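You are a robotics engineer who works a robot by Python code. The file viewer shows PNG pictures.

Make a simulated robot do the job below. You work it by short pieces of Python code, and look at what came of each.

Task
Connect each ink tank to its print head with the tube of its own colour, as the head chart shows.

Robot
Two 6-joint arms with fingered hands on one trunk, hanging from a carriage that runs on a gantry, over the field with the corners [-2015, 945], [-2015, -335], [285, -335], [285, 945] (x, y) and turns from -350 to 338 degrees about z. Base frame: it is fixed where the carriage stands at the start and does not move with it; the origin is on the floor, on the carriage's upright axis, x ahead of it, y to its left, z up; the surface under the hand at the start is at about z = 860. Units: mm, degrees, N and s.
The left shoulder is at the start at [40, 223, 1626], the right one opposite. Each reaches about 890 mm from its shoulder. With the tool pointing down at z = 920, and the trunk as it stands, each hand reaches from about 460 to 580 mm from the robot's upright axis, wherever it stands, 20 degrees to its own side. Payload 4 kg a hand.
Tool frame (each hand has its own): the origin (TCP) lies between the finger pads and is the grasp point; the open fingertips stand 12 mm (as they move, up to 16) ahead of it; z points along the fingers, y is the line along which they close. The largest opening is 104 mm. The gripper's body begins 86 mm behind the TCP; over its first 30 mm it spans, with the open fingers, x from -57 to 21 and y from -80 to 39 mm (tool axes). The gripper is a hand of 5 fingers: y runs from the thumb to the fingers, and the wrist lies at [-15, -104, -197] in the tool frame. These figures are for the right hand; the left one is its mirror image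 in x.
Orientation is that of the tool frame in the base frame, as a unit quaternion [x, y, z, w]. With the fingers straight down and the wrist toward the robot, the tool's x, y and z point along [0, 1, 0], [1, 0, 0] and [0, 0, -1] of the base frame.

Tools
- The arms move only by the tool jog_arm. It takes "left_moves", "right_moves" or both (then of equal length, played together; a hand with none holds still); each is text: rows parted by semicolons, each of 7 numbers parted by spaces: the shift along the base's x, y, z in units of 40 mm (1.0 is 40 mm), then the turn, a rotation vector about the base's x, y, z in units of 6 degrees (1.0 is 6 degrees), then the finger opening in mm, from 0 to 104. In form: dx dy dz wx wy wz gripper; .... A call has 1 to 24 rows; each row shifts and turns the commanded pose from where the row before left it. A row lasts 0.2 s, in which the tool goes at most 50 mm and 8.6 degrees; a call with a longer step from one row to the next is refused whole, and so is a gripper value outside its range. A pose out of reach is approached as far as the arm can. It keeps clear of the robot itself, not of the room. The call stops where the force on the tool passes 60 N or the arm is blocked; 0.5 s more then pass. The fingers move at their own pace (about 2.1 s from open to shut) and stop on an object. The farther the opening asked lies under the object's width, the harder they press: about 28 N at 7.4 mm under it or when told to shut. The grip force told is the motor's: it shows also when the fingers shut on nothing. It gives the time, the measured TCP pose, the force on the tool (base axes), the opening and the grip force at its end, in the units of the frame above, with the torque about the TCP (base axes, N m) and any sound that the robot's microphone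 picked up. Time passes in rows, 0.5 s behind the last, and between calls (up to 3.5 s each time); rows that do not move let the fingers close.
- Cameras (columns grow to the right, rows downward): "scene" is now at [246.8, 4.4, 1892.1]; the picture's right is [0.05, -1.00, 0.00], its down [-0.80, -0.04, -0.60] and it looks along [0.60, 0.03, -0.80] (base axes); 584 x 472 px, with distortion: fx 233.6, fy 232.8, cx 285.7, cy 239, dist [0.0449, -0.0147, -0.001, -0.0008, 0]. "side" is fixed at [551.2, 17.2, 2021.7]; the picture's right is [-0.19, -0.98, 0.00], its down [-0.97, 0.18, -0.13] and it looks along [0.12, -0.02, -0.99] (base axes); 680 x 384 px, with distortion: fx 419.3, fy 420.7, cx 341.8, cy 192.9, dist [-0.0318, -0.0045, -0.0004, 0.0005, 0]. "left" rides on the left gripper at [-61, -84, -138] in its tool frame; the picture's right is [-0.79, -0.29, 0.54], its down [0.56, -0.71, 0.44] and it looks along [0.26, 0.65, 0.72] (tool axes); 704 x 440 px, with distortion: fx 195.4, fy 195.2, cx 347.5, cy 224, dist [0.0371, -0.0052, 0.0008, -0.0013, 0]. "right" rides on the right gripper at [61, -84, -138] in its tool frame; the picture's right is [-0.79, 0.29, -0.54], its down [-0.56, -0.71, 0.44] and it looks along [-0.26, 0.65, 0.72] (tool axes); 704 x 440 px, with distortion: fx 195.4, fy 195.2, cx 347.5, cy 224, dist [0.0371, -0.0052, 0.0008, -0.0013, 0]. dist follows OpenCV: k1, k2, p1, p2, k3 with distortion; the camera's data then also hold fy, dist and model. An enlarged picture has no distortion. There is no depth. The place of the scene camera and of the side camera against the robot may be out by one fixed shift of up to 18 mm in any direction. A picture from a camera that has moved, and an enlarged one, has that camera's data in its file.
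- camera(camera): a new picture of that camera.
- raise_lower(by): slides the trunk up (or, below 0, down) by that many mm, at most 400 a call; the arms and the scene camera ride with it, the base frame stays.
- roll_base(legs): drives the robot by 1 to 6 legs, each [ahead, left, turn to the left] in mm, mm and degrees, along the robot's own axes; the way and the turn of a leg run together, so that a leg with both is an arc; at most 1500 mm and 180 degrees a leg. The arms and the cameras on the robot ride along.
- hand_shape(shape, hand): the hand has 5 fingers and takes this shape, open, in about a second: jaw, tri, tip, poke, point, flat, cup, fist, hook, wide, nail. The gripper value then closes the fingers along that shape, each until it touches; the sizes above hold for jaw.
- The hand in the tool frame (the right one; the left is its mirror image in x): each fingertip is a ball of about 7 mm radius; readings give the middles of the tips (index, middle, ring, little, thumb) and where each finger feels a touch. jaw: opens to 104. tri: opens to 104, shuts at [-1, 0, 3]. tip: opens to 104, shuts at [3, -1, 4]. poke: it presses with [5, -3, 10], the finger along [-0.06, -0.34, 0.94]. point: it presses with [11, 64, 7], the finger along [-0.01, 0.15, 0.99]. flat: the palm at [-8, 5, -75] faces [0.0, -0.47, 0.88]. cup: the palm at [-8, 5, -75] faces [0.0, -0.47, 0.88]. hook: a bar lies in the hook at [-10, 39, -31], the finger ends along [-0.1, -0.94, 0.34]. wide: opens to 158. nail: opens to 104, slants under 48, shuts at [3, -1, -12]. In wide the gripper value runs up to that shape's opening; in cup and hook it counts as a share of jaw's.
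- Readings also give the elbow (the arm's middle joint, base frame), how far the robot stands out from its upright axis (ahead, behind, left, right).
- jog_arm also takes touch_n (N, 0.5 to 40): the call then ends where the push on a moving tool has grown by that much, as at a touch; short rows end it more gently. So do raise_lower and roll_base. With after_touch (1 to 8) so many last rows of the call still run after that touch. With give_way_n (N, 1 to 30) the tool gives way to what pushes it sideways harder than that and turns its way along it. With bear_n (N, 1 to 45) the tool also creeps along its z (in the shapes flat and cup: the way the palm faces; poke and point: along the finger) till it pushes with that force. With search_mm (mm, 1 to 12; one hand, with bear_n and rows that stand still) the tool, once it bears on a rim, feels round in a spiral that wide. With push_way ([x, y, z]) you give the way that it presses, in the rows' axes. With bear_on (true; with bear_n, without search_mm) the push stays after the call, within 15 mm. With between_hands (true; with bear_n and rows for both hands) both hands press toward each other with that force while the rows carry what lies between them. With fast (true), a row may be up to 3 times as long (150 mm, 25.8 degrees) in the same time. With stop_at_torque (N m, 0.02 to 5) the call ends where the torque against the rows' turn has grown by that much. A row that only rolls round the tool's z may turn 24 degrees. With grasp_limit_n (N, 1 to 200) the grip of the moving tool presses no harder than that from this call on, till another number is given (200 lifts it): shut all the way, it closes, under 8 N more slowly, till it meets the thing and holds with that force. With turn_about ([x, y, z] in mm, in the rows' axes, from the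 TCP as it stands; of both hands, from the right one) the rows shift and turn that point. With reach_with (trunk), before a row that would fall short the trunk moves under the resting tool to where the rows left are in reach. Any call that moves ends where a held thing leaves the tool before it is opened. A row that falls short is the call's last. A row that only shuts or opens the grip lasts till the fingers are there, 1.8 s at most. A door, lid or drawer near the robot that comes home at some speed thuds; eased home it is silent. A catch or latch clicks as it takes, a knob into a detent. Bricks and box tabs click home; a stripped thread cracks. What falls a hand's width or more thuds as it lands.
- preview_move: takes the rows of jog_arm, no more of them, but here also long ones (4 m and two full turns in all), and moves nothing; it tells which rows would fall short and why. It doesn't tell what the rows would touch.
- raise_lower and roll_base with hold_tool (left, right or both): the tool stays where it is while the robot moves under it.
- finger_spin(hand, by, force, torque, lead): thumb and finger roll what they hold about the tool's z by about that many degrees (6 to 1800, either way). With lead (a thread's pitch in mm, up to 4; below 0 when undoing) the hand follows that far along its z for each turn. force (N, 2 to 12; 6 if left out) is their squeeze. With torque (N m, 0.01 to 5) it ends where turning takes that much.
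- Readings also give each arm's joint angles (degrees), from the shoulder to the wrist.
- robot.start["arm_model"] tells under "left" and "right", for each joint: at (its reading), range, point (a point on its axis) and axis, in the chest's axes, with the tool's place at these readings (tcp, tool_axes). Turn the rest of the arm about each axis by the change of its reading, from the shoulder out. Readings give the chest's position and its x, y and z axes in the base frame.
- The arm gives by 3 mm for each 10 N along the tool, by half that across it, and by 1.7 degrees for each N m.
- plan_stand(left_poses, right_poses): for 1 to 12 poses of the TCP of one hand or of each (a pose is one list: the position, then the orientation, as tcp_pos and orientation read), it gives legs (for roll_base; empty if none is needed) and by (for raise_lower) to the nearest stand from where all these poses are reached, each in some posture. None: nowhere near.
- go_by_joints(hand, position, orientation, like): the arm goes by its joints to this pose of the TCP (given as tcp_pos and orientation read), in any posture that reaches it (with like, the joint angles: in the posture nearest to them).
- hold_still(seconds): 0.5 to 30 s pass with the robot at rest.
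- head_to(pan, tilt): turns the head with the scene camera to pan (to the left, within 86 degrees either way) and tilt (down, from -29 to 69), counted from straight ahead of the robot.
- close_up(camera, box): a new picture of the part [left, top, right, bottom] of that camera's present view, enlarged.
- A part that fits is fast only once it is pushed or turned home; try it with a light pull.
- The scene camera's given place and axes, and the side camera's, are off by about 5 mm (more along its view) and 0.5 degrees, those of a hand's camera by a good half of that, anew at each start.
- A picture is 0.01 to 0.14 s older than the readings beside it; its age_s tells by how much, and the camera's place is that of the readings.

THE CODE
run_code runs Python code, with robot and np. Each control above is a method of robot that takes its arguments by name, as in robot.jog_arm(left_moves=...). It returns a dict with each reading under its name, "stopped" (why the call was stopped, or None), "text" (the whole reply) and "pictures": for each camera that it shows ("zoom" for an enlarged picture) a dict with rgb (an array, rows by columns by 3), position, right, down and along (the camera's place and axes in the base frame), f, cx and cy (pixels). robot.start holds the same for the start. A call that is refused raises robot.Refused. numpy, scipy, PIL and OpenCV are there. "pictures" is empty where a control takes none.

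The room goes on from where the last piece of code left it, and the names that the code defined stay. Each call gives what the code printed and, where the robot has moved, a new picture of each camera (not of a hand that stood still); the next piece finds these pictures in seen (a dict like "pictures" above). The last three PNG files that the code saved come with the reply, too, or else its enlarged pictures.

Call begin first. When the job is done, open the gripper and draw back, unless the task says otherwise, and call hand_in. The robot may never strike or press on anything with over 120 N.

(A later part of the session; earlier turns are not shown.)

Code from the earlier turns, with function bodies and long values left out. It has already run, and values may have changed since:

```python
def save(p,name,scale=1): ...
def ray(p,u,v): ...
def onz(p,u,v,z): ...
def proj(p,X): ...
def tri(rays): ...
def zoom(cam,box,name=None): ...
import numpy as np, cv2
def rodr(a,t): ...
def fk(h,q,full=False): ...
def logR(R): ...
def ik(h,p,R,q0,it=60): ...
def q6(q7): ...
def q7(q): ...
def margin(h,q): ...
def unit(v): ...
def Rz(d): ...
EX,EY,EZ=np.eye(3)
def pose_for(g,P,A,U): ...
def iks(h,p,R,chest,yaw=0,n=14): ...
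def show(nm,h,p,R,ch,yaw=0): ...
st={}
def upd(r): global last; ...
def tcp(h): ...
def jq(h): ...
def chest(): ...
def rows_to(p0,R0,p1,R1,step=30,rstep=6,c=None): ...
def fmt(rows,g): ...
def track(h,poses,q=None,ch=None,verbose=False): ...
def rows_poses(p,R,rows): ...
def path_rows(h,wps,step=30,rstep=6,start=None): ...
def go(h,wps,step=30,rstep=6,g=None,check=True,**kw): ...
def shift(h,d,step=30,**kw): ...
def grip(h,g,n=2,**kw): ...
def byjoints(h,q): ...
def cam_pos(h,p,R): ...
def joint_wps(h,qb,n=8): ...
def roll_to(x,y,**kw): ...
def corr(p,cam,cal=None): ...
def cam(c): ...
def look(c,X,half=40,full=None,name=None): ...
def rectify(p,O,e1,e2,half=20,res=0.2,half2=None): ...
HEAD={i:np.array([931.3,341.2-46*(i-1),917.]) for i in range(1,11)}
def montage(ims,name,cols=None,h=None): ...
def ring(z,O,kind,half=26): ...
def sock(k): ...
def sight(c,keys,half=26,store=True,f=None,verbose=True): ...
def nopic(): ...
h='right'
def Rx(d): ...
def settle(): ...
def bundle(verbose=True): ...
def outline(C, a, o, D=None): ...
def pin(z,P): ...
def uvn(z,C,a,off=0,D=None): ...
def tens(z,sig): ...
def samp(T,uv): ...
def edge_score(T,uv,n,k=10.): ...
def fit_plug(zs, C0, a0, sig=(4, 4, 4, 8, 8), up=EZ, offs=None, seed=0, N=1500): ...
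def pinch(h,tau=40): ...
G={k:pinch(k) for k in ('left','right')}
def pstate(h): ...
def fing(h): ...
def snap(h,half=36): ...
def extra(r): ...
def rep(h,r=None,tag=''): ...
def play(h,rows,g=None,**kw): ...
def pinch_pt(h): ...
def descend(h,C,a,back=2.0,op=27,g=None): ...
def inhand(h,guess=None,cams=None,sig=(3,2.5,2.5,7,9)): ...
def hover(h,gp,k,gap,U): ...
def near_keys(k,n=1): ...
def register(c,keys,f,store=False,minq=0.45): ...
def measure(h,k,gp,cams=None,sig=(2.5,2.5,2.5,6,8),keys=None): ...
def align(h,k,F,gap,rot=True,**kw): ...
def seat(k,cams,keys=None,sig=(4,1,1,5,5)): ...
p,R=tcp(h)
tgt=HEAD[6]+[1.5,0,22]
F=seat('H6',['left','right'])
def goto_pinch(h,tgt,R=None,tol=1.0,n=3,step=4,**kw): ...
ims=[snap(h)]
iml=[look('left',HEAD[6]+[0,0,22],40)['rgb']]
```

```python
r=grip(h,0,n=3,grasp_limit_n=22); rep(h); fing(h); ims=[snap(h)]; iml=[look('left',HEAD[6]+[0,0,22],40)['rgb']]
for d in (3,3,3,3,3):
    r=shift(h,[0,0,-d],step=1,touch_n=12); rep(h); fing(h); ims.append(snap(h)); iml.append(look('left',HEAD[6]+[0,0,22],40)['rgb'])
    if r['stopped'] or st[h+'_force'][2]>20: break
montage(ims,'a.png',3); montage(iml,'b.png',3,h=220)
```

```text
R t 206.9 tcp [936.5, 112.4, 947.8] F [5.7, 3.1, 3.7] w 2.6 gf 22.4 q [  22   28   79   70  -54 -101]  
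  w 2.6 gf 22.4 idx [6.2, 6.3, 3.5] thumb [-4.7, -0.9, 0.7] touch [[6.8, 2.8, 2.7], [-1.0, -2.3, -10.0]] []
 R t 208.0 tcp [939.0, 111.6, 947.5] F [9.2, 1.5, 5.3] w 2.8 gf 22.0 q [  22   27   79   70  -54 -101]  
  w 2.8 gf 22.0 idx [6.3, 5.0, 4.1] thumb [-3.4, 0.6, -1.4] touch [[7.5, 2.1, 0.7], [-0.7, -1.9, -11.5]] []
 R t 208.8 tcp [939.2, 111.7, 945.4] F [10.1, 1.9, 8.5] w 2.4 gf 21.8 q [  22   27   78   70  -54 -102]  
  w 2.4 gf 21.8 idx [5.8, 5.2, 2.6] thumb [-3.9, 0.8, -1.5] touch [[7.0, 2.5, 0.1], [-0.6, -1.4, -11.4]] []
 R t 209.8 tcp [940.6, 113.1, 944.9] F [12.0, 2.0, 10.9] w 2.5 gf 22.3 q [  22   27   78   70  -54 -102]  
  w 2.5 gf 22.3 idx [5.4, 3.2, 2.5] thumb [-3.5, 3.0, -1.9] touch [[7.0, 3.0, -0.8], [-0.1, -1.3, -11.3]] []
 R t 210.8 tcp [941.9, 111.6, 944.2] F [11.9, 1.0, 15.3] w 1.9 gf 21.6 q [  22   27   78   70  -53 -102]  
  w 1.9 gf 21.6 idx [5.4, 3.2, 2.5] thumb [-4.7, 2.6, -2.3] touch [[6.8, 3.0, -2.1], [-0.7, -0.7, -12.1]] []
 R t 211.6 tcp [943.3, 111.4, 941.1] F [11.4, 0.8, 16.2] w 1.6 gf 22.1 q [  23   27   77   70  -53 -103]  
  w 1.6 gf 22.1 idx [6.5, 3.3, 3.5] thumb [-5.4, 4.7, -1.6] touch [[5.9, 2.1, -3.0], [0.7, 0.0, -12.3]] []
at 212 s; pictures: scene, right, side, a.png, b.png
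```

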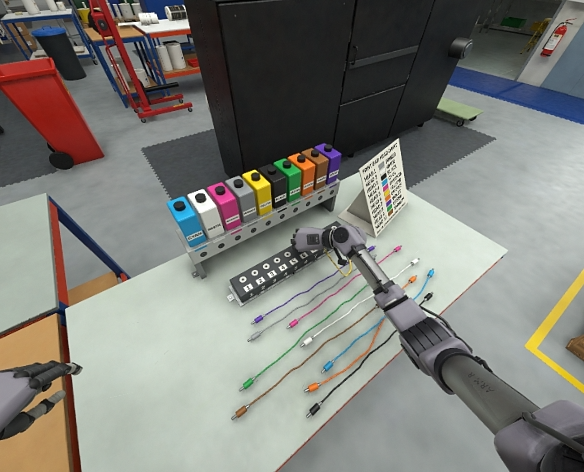

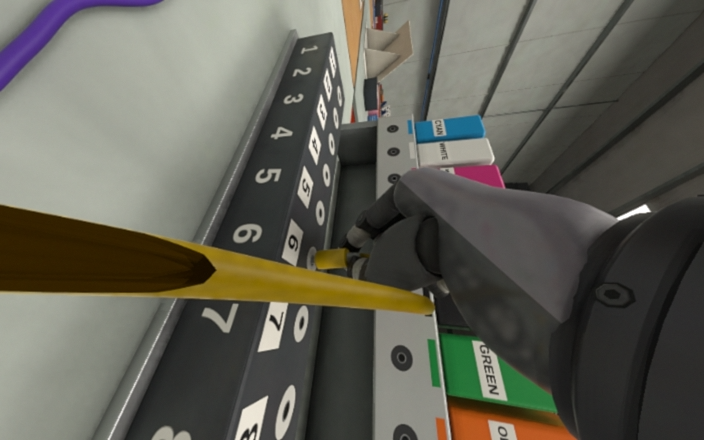

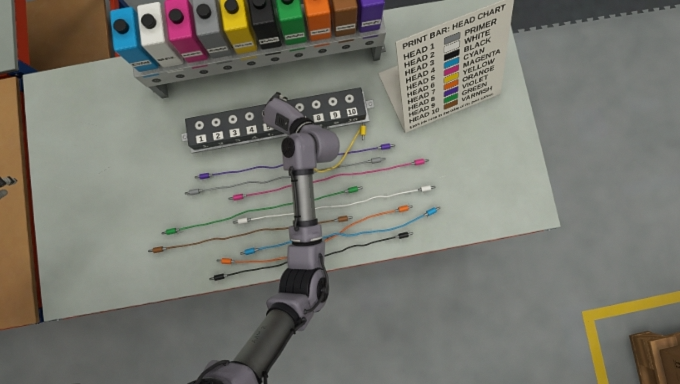

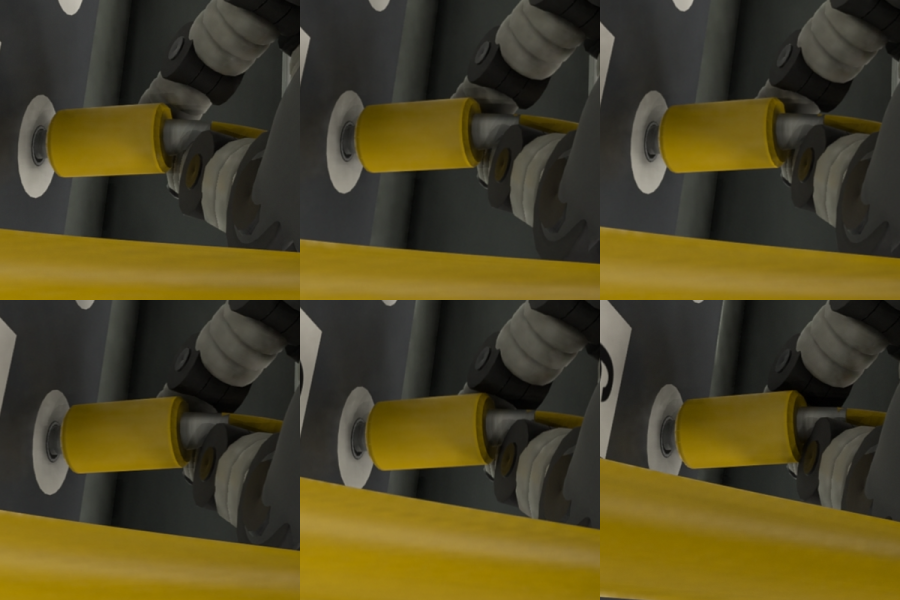

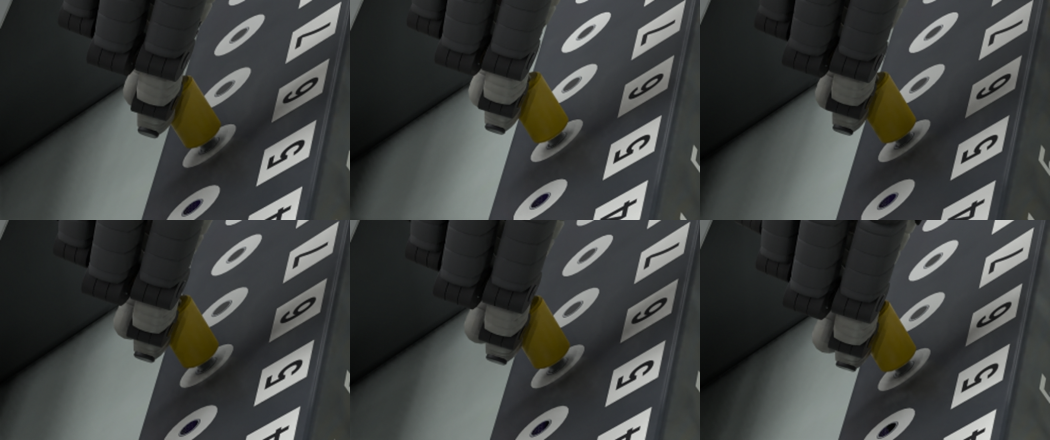

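```python
r=grip(h,0,n=1,grasp_limit_n=5)
r=play(h,[(np.array([0,0,4.]),np.zeros(3))]*3,26); r=grip(h,26,n=2); rep(h)
print(goto_pinch(h,HEAD[6]+[-6,0,45],tol=2.5))
F=seat('H6',['right','left']); montage(F['ims'],'a.png'); save(F['zs'][0],'b.png')
```

```text
R t 213.9 tcp [931.9, 112.4, 942.1] F [0.0, 0.0, 0.0] w 27.8 gf 0.1 q [  22   28   79   69  -54 -101]  
[ 1.45 -1.15 -1.26]
H6 shoulder gap 5.5 lat [ 0.17 -0.43  0.  ] axis [ 0.02  0.03 -1.  ] [0.47, 0.36]
at 216 s; pictures: scene, right, left, side, a.png, b.png
```

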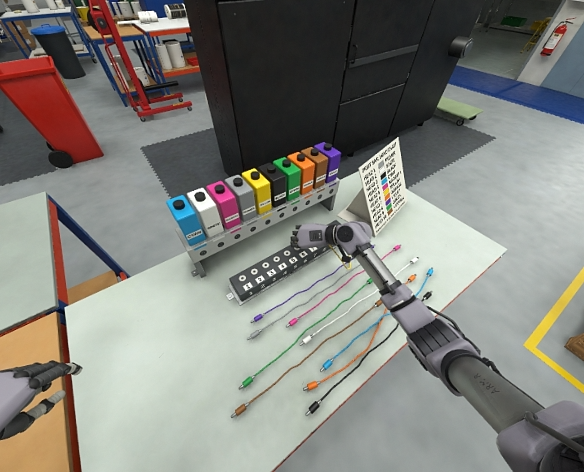

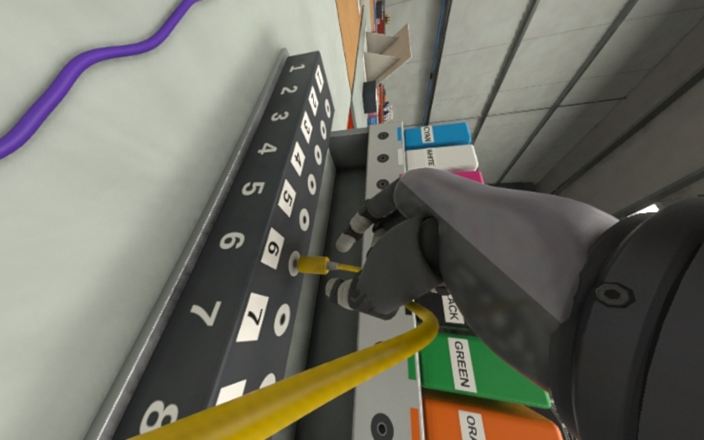

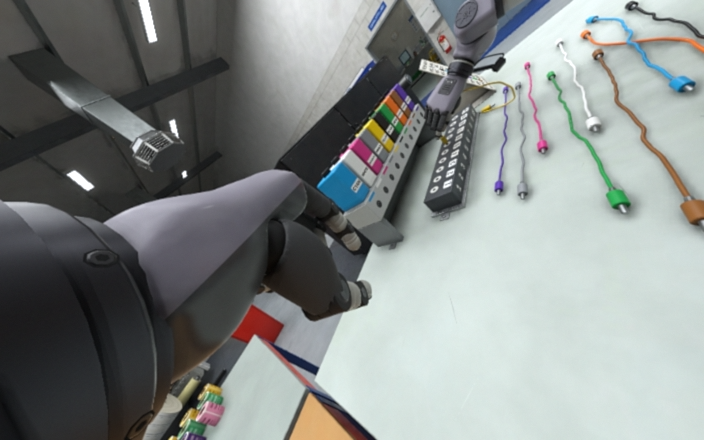

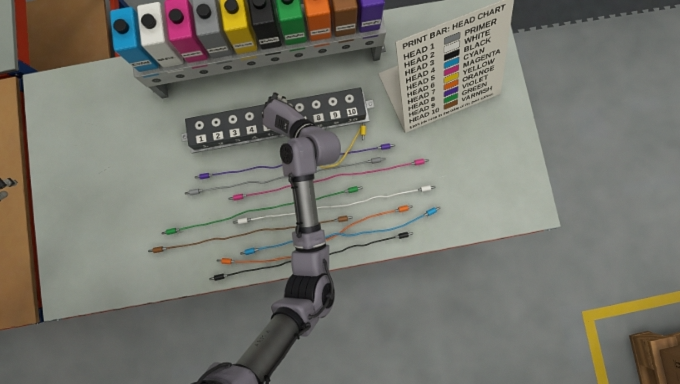

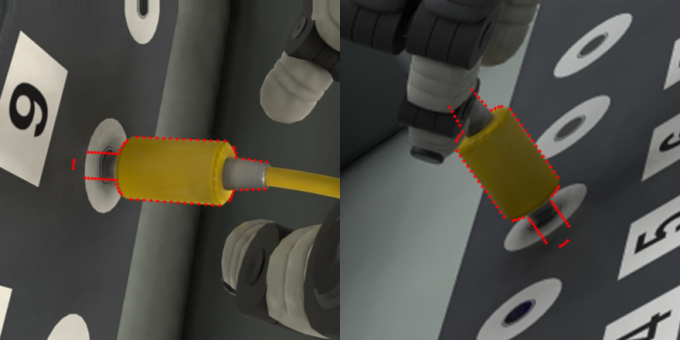

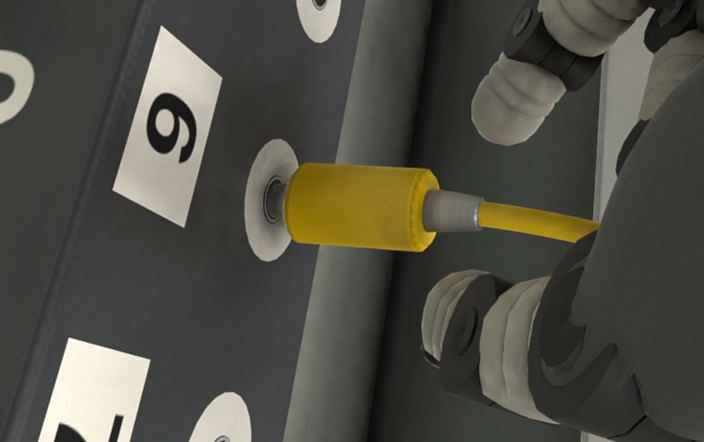

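```python
g90=pinch(h,90)
p,R=pose_for(g90,HEAD[6]+[0,0,46],-EZ,Rz(170)@EX)
rows=rows_to(*tcp(h),p,R,step=10,rstep=4,c=G[h][0]); e,mm,qs=track(h,rows_poses(*tcp(h),rows)); print(e,mm,qs[-1])
r=play(h,rows); rep(h)
print(goto_pinch(h,HEAD[6]+[0,-0.5,42],R,tol=1.0))
r=grip(h,0,n=3,grasp_limit_n=9); rep(h); fing(h); ims=[snap(h)]; iml=[look('left',HEAD[6]+[0,0,22],40)['rgb']]
for d in (5,4,3,3,3):
    r=shift(h,[0,0,-d],step=1,touch_n=14); rep(h); fing(h); ims.append(snap(h)); iml.append(look('left',HEAD[6]+[0,0,22],40)['rgb'])
    if r['stopped'] or st[h+'_force'][2]>22 or np.hypot(*st[h+'_force'][:2])>6: break
montage(ims,'a.png',3); montage(iml,'b.png',3,h=220)
```

```text
12.565344459005399 17.339795072120715 [ 65.4   20.21  20.97  47.2  -84.47 -88.59]
!! R t 218.4 tcp [934.5, 110.6, 966.1] F [0.2, -0.1, -0.4] w 27.5 gf 0.1 q [ 64  21  24  49 -85 -90]  ['right hand out of reach, approached as far as the arm can: row 12 (row 12: the arm is stretched; short by 2.0 mm and 3.0 degrees)']
 R t 218.4 tcp [934.5, 110.6, 966.1] F [0.2, -0.1, -0.4] w 27.5 gf 0.1 q [ 64  21  24  49 -85 -90]  ['right hand out of reach, approached as far as the arm can: row 12 (row 12: the arm is stretched; short by 2.0 mm and 3.0 degrees)']
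[[ 67.  20.  18.  47. -83. -91.]
 [ 71.  20.   9.  45. -81. -93.]]
Traceback (most recent call last):
  File "code45", line 5, in <module>
    print(goto_pinch(h,HEAD[6]+[0,-0.5,42],R,tol=1.0))
          ~~~~~~~~~~^^^^^^^^^^^^^^^^^^^^^^^^^^^^^^^^^
  File "code42", line 4, in goto_pinch
    r=go(h,[(tgt-R1@G[h][0],R1)],step=step,**kw)
RuntimeError: path not reachable e=108.6
at 218 s; pictures: scene, right, side
```

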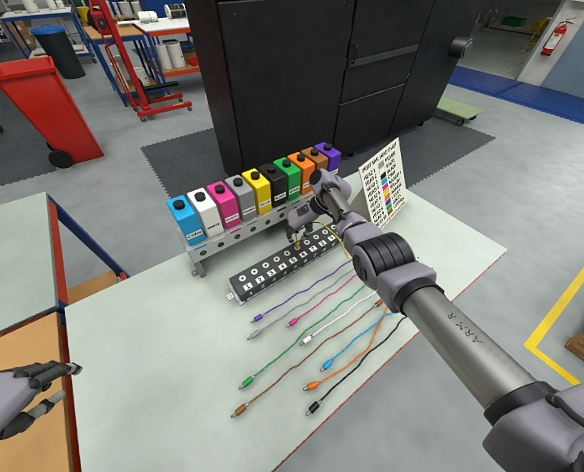

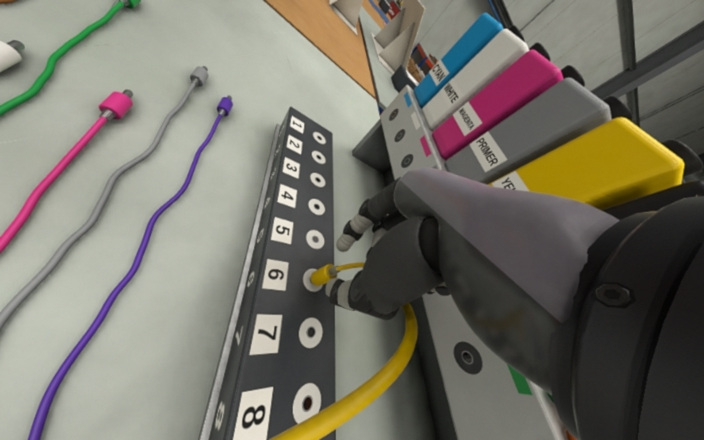

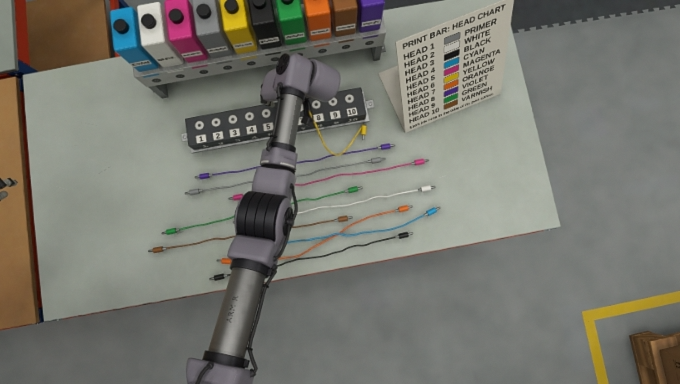

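```python
def turn(h,p,R,c=None,step=10,rstep=4,**kw):
    rows=rows_to(*tcp(h),p,R,step=step,rstep=rstep,c=G[h][0] if c is None else c); e,mm,qs=track(h,rows_poses(*tcp(h),rows))
    if e>3: print(qs.round()); raise RuntimeError('unreachable %.1f'%e)
    return play(h,rows,**kw)
p,R=pose_for(g90,HEAD[6]+[0,0,48],-EZ,Rz(120)@EX)
r=turn(h,p,R); rep(h)
print(goto_pinch(h,HEAD[6]+[0,-0.5,42],R,tol=1.0)); rep(h)
r=grip(h,0,n=3,grasp_limit_n=9); rep(h); fing(h); ims=[snap(h)]; iml=[look('left',HEAD[6]+[0,0,22],40)['rgb']]
for d in (5,4,3,3,3):
    r=shift(h,[0,0,-d],step=1,touch_n=14); rep(h); fing(h); ims.append(snap(h)); iml.append(look('left',HEAD[6]+[0,0,22],40)['rgb'])
    if r['stopped'] or st[h+'_force'][2]>22 or np.hypot(*st[h+'_force'][:2])>6: break
montage(ims,'a.png',3); montage(iml,'b.png',3,h=220)
```

```text
R t 221.5 tcp [936.5, 109.4, 967.5] F [-0.2, 0.6, -0.5] w 27.4 gf 0.0 q [ 36  19  72  32 -72 -23]  
[ 0.05 -0.05  0.42]
 R t 223.4 tcp [935.7, 107.7, 961.0] F [-0.4, -0.6, 0.5] w 27.4 gf 0.0 q [ 36  19  71  32 -72 -24]  
 R t 225.7 tcp [936.0, 108.3, 959.7] F [0.7, 1.0, 1.9] w 0.2 gf 9.2 q [ 36  19  71  32 -72 -24]  
  w 0.2 gf 9.2 idx [5.6, 6.7, 4.8] thumb [0.0, -8.8, 3.5] touch [[5.4, 1.0, 4.7], [2.0, -3.8, 4.2]] []
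 R t 226.9 tcp [936.8, 108.3, 960.0] F [-0.7, 0.0, 5.7] w 0.2 gf 9.1 q [ 36  19  70  32 -72 -24]  
  w 0.2 gf 9.1 idx [5.9, 5.5, 3.8] thumb [0.0, -8.8, 3.5] touch [[5.7, 2.0, 4.4], [2.5, -4.2, 4.3]] []
 R t 228.0 tcp [938.3, 107.7, 958.6] F [-1.3, 0.2, 9.9] w 0.2 gf 9.3 q [ 36  19  70  32 -71 -25]  
  w 0.2 gf 9.3 idx [5.9, 5.5, 3.8] thumb [-2.1, -8.8, 3.5] touch [[4.3, 0.7, 4.0], [0.5, -4.0, 4.9]] []
 R t 228.9 tcp [940.1, 106.1, 954.0] F [4.8, -1.3, 5.1] w 0.2 gf 9.3 q [ 36  19  69  32 -71 -25]  
  w 0.2 gf 9.3 idx [5.9, 0.9, 2.6] thumb [-2.7, -1.6, 1.2] touch [[5.4, -1.5, 3.9], None] []
 R t 229.9 tcp [940.0, 108.0, 953.4] F [3.4, -0.6, 10.8] w 0.2 gf 8.8 q [ 36  19  69  32 -70 -25]  
  w 0.2 gf 8.8 idx [4.9, 0.1, 3.3] thumb [-2.7, -1.6, 1.2] touch [[5.4, -1.6, 3.7], None] []
 R t 231.0 tcp [940.0, 107.0, 951.5] F [4.3, -0.1, 14.2] w 0.2 gf 4.8 q [ 36  19  69  33 -70 -25]  
  w 0.2 gf 4.8 idx [6.3, 0.5, 3.6] thumb [-2.7, -1.6, 1.2] touch [[5.4, -1.3, 5.1], [1.2, -2.9, 4.6]] []
at 231 s; pictures: scene, right, side, a.png, b.png
```

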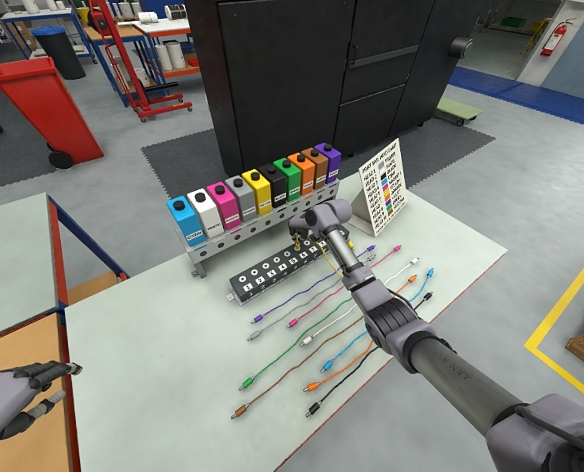

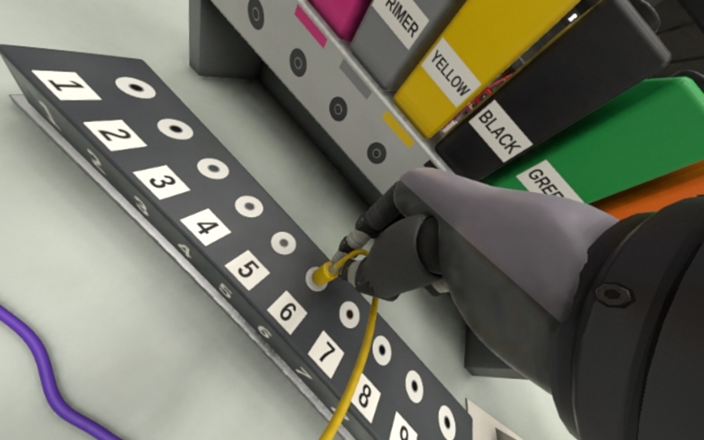

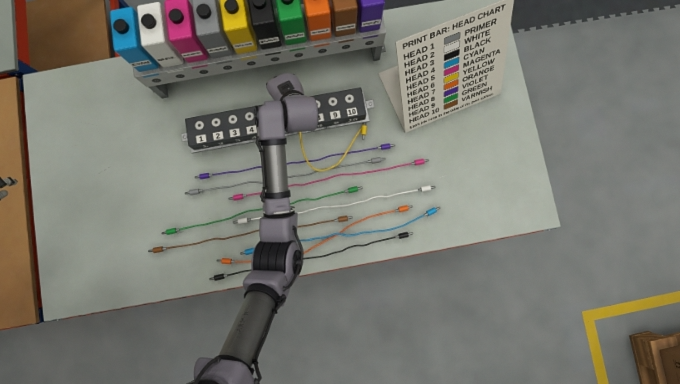

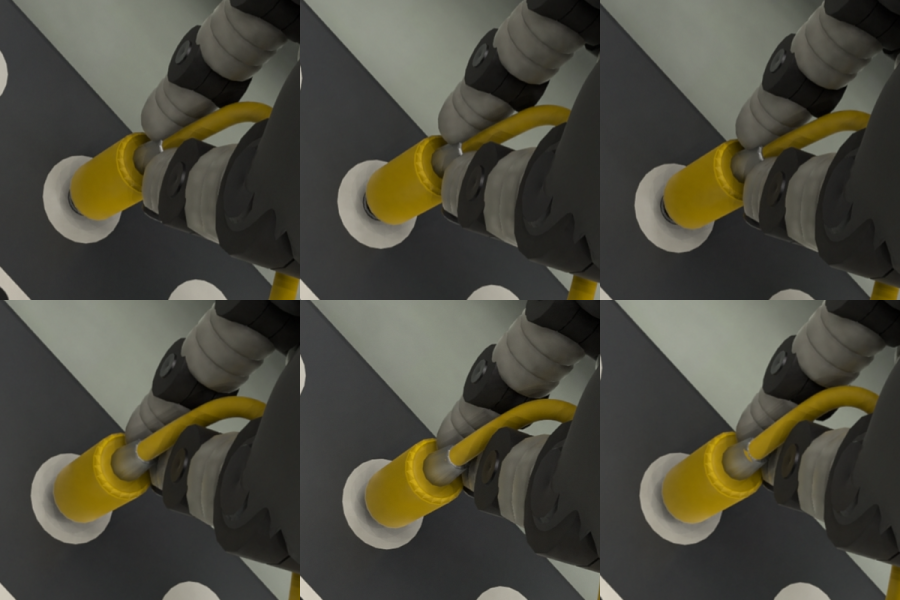

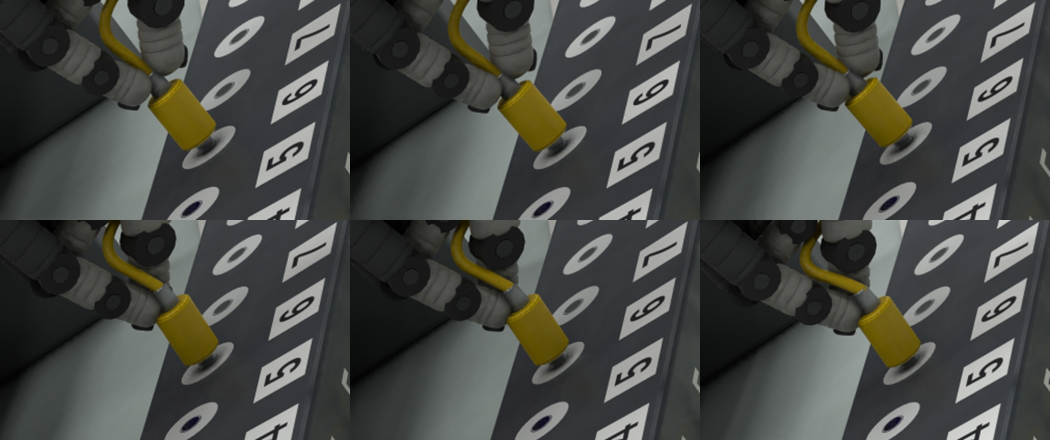

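```python
ims=[];iml=[]
for d in (3,3,3,3,3,3):
    r=shift(h,[-0.8,0.2,-d],step=1,touch_n=14); rep(h); fing(h); ims.append(snap(h)); iml.append(look('left',HEAD[6]+[0,0,22],40)['rgb'])
    if r['stopped'] or st[h+'_force'][2]>27 or np.hypot(*st[h+'_force'][:2])>11 or extra(r): break
montage(ims,'a.png',3); montage(iml,'b.png',3,h=220)
```

```text
R t 232.4 tcp [940.6, 107.0, 946.4] F [3.8, -0.9, 11.7] w 0.2 gf 4.8 q [ 36  19  68  32 -69 -26]  ['heard: snap']
  w 0.2 gf 4.8 idx [6.3, 0.5, 3.6] thumb [-2.7, -1.6, 1.2] touch [[4.3, -1.1, 4.7], [2.1, -3.2, 3.6]] []
at 232 s; pictures: scene, right, side, a.png, b.png
```

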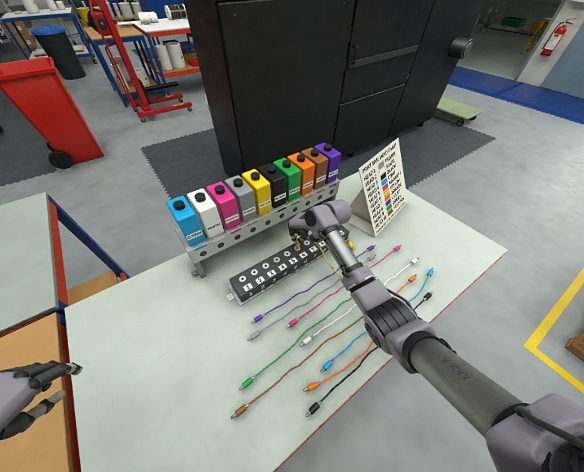

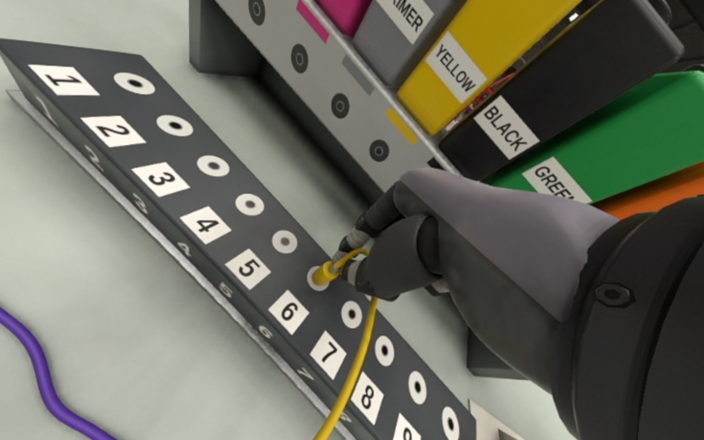

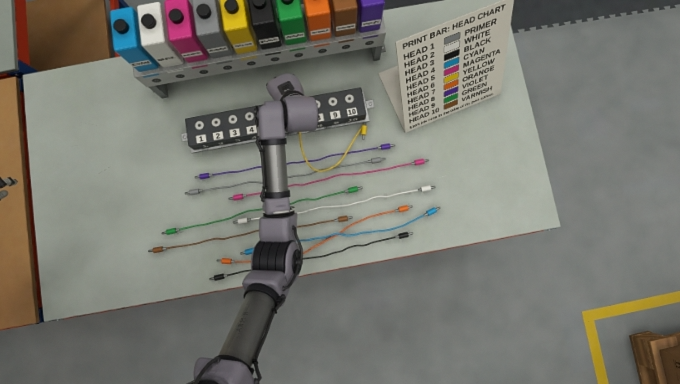

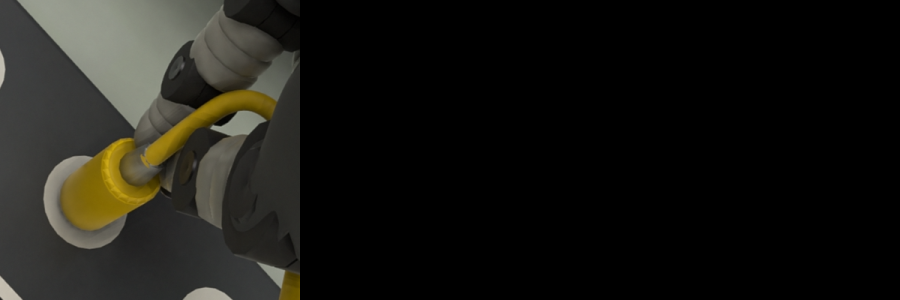

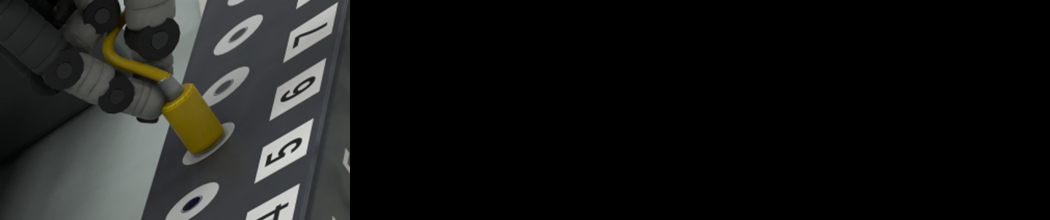

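```python
p,R=tcp(h); print('plug rear centre in tool',R.T@(HEAD[6]+[0,0,26]-p),'axis',R.T@-EZ,'pinch rel',pinch_pt(h)-HEAD[6]); print(R)
shift(h,[2,-2,16],step=3); grip(h,26,n=3); rep(h)
shift(h,[0,0,25],step=5)
F=seat('H6',['right','left']); montage(F['ims'],'a.png')
look('left',[880,50,950],200,name='b.png');
```

```text
plug rear centre in tool [ 6.28 -5.34  5.14] axis [-0.   -0.04  1.  ] pinch rel [ 4.97 -1.24 27.82]
[[-0.3   0.95  0.04]
 [ 0.95  0.3   0.02]
 [ 0.    0.04 -1.  ]]
 R t 235.7 tcp [935.5, 107.9, 956.0] F [0.2, -0.4, 0.3] w 25.4 gf 0.0 q [ 36  19  69  32 -71 -25]  
H6 shoulder gap 0.4 lat [ 0.11 -0.29  0.  ] axis [ 0.03 -0.   -1.  ] [0.46, 0.44]
at 237 s; pictures: scene, right, side, a.png, b.png
```

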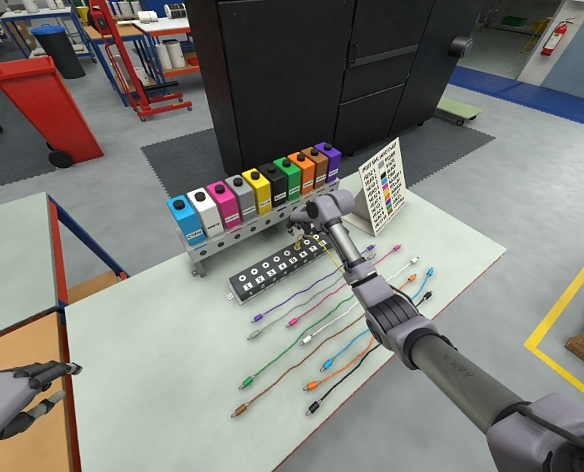

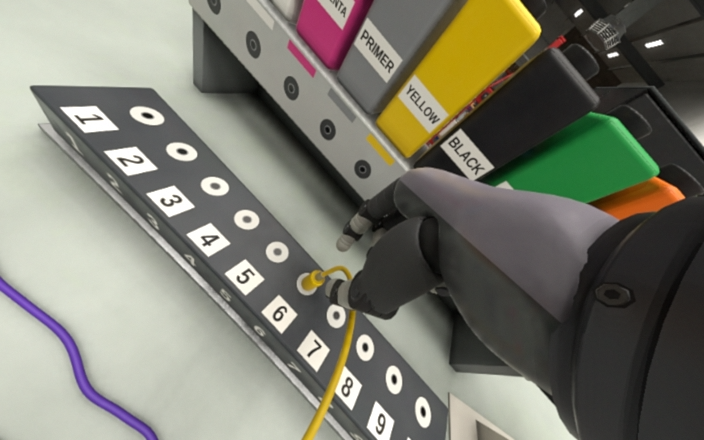

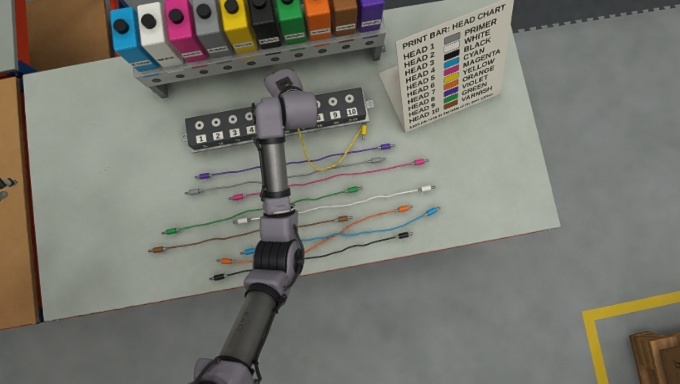

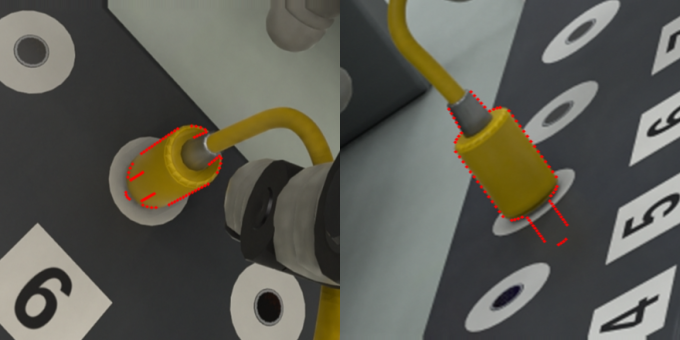

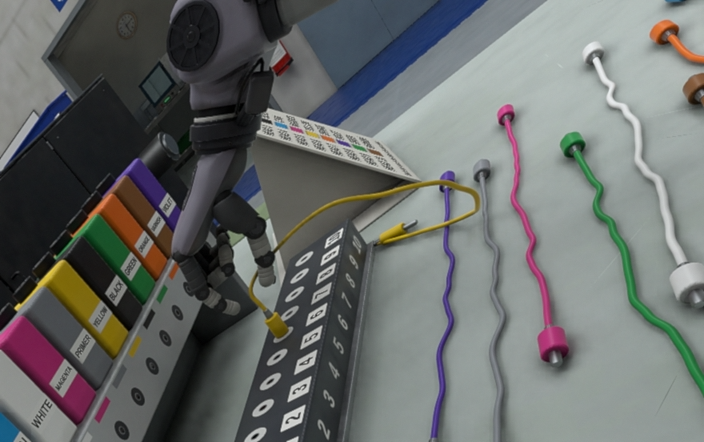

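```python
shift(h,[0,20,80],step=15,touch_n=4); rep(h)
go(h,[pose_for(G[h],[780,300,1100],EY,EZ)]); rep(h)
look('left',[880,30,930],170,name='a.png'); look('side',[850,0,900],150,name='b.png'); look('scene',[850,0,900],150,name='c.png');
```

```text
R t 241.2 tcp [935.9, 126.1, 1060.2] F [-0.3, 1.4, 0.2] w 25.2 gf 0.1 q [ 41  19  81  30 -86 -18]  
 R t 243.6 tcp [781.9, 295.9, 1100.5] F [0.5, 0.6, 0.6] w 25.2 gf 0.0 q [ 15  14 130  35 -97  48]
at 244 s; pictures: scene, right, side, a.png, b.png, c.png
```

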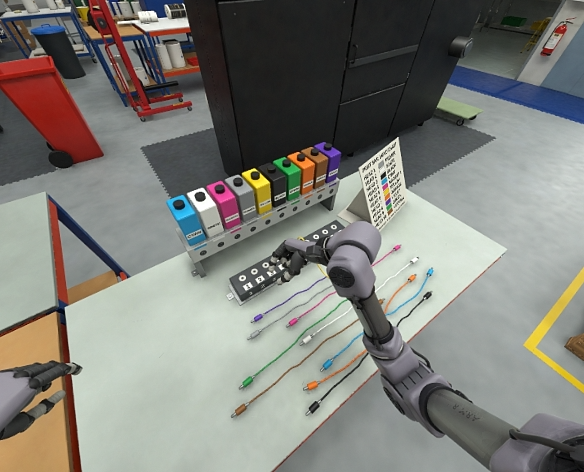

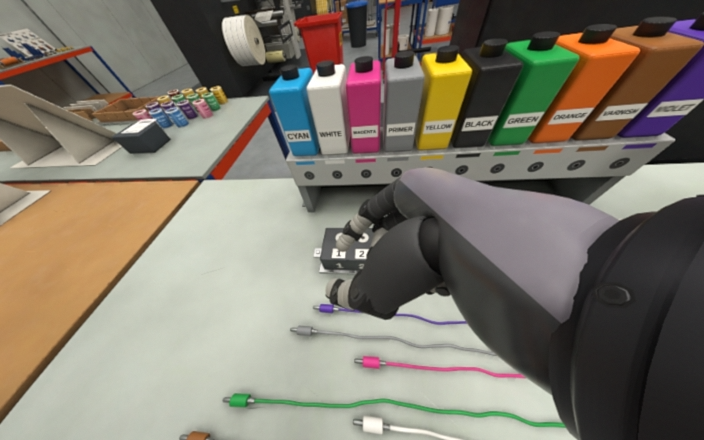

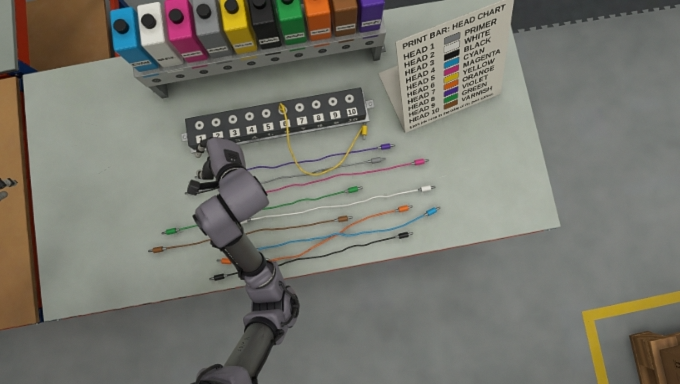

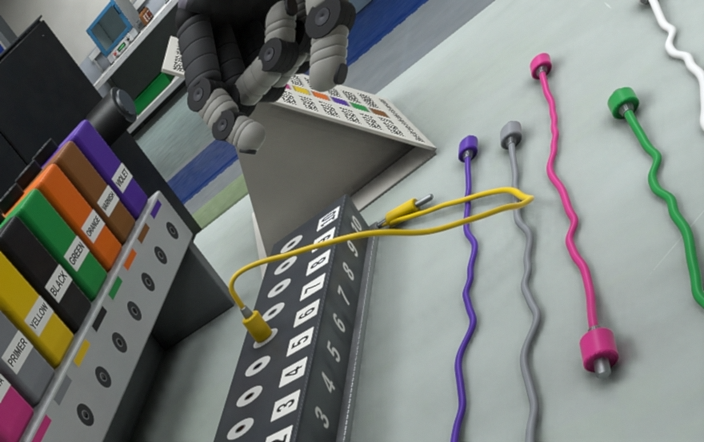

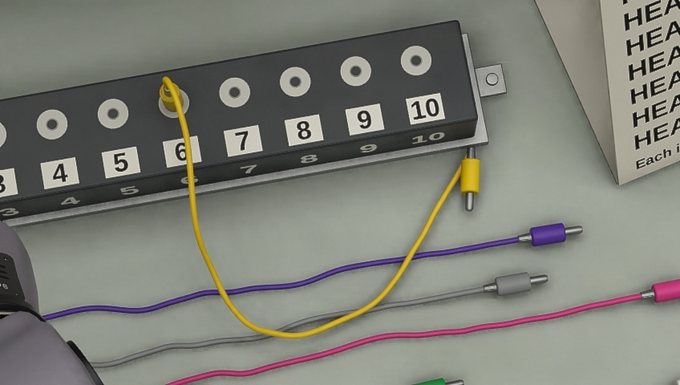

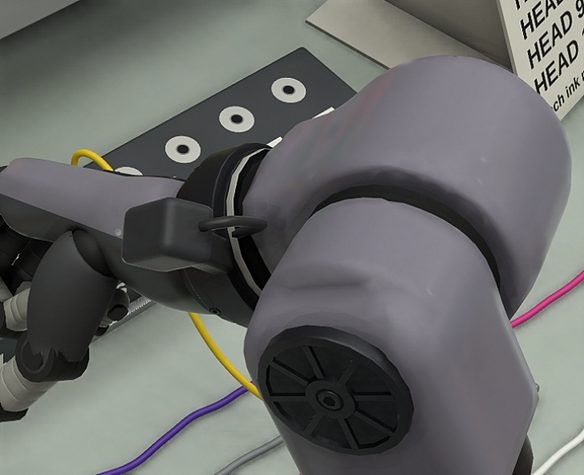

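```python
sd=cam('side'); sc=cam('scene')
zs_=look('side',[900,-350,1000],260,sd,'b.png'); zc_=look('scene',[900,-350,1000],260,sc,'c.png')
go(h,[pose_for(G[h],[800,200,1050],Rz(30)@EX,EZ)])
roll_to(280,260)
C=np.array([850,-97,867.5]); a=Rz(190)@EX
go(h,[pose_for(G[h],[790,-97,960],Rz(10)@EX,EZ)]); rep(h)
zs=[look('right',C,50),look('side',C,50)]; F=fit_plug(zs,C,a,sig=(5,5,2,8,6)); print(F['C'],F['a'],F['x'],F['score']); montage(F['ims']+[zs[0]['rgb'][50:390,182:522]],'a.png')
```

```text
rolled [281.5, 265.0, 1347.6] [282.5, 263.7, -0.2] None []
 R t 249.6 tcp [786.7, -99.8, 961.1] F [0.9, 0.2, 0.3] w 25.2 gf 0.0 q [  2   0 108 -34 -76 105]  
[ 852.63 -101.47  866.81] [-0.97  0.22  0.02] [ -1.81   4.86  -0.69 -22.94   1.21  -0.33   1.29] [0.48, 0.39]
at 250 s; pictures: scene, right, left, side, b.png, c.png, a.png
```

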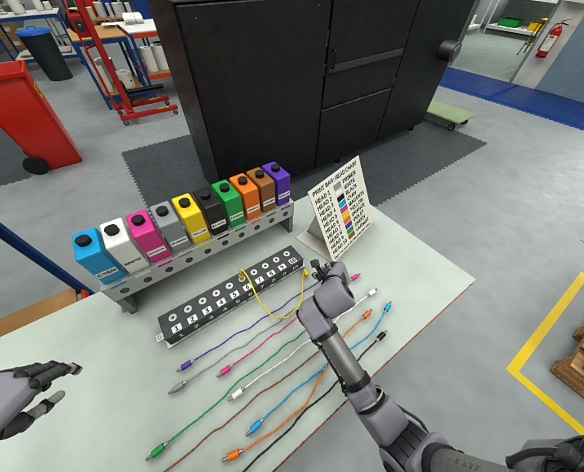

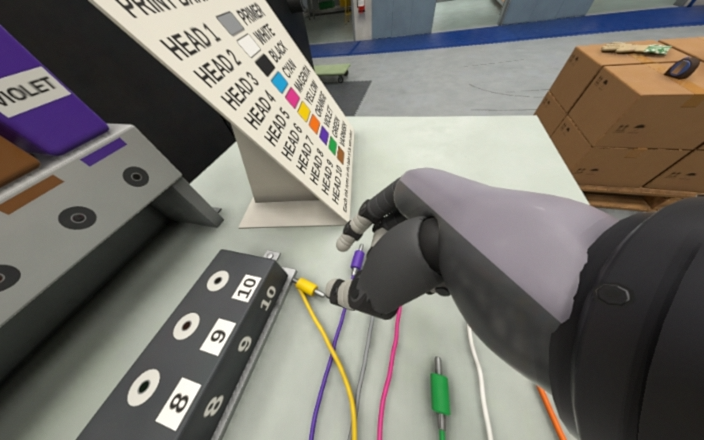

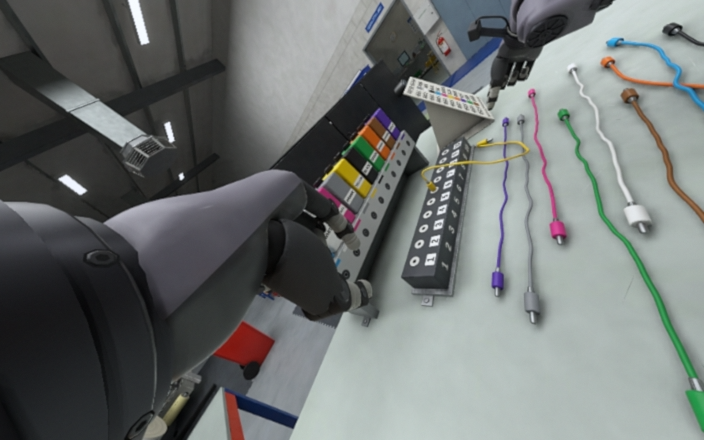

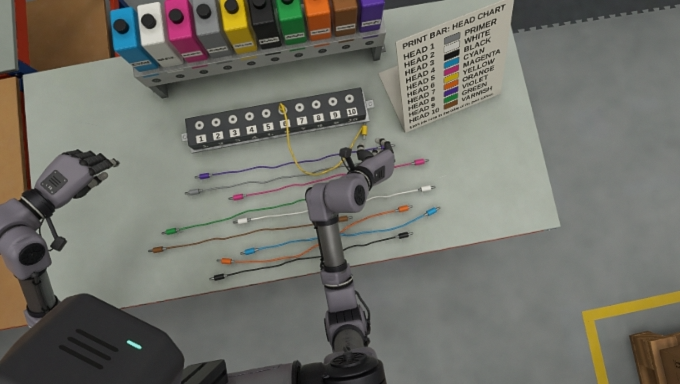

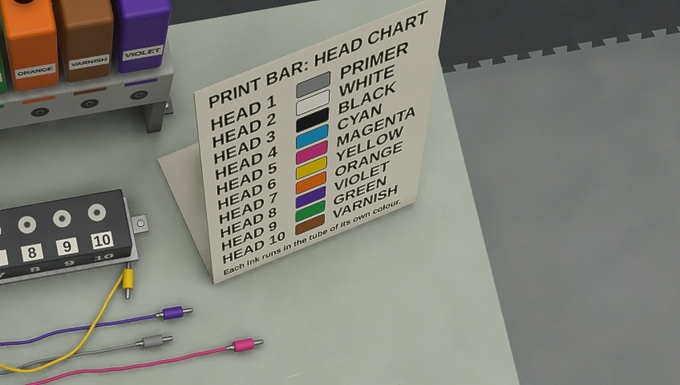

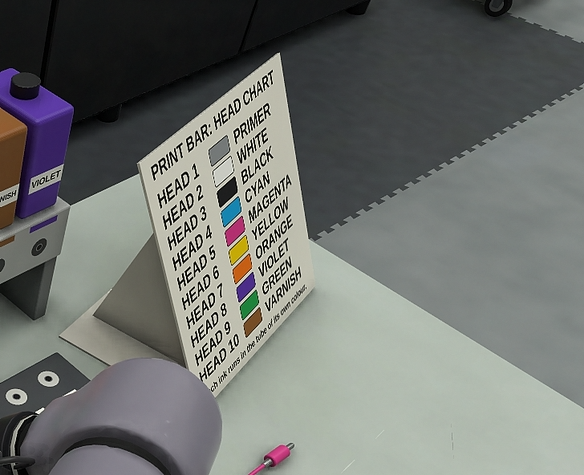

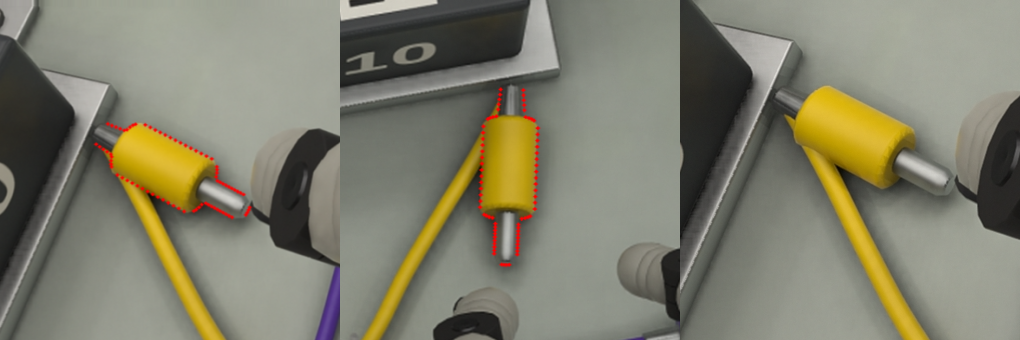

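```python
print('chart TL',tri([ray(zs_,194,91),ray(zc_,139,164)]),'FL',onz(zs_,213,283,860),'FR',onz(zs_,415,203,860),'BL',onz(zs_,158,160,860))
C=F['C'].copy(); C[2]=867.5; a=unit(F['a']*[1,1,0])
descend(h,C,-a,back=0,op=26)
ims=[snap(h)]
r=grip(h,0,n=3,grasp_limit_n=8); rep(h); fing(h); ims.append(snap(h))
r=shift(h,[-6,0,30],step=6,touch_n=4); fing(h); ims.append(snap(h))
montage(ims,'a.png')
```

```text
chart TL (array([ 972.89, -182.41, 1123.39]), [1.35, 1.35]) FL [ 827.57 -213.49  860.  ] FR [ 888.   -507.43  860.  ] BL [1011.4 -173.6  860. ]
down R t 254.3 tcp [847.7, -99.3, 869.4] F [-0.6, -0.1, 0.7] w 25.4 gf 0.1 q [ 17  -4  69 -51 -74 140] touch row 10 
  pinch-C [0.02 0.99 1.59]
  w 25.4 gf 0.1 idx [7.1, 18.9, 4.1] thumb [-0.1, -21.4, 3.5] touch [None, [-6.6, -22.6, 12.0]] []
 R t 255.5 tcp [849.0, -99.3, 871.4] F [0.0, 2.2, 3.7] w 6.4 gf 0.1 q [ 17  -5  69 -51 -74 140]  
  w 6.4 gf 0.1 idx [7.0, 14.0, 5.0] thumb [-0.3, -13.6, 3.4] touch [[4.8, 8.5, 4.7], [-5.8, -15.9, 12.0]] []
  w 3.7 gf 4.0 idx [7.0, 14.0, 5.0] thumb [-3.2, -8.4, 3.0] touch [[3.2, 10.3, 4.6], [-1.9, -3.9, 5.0]] []
at 257 s; pictures: scene, right, side, a.png
```

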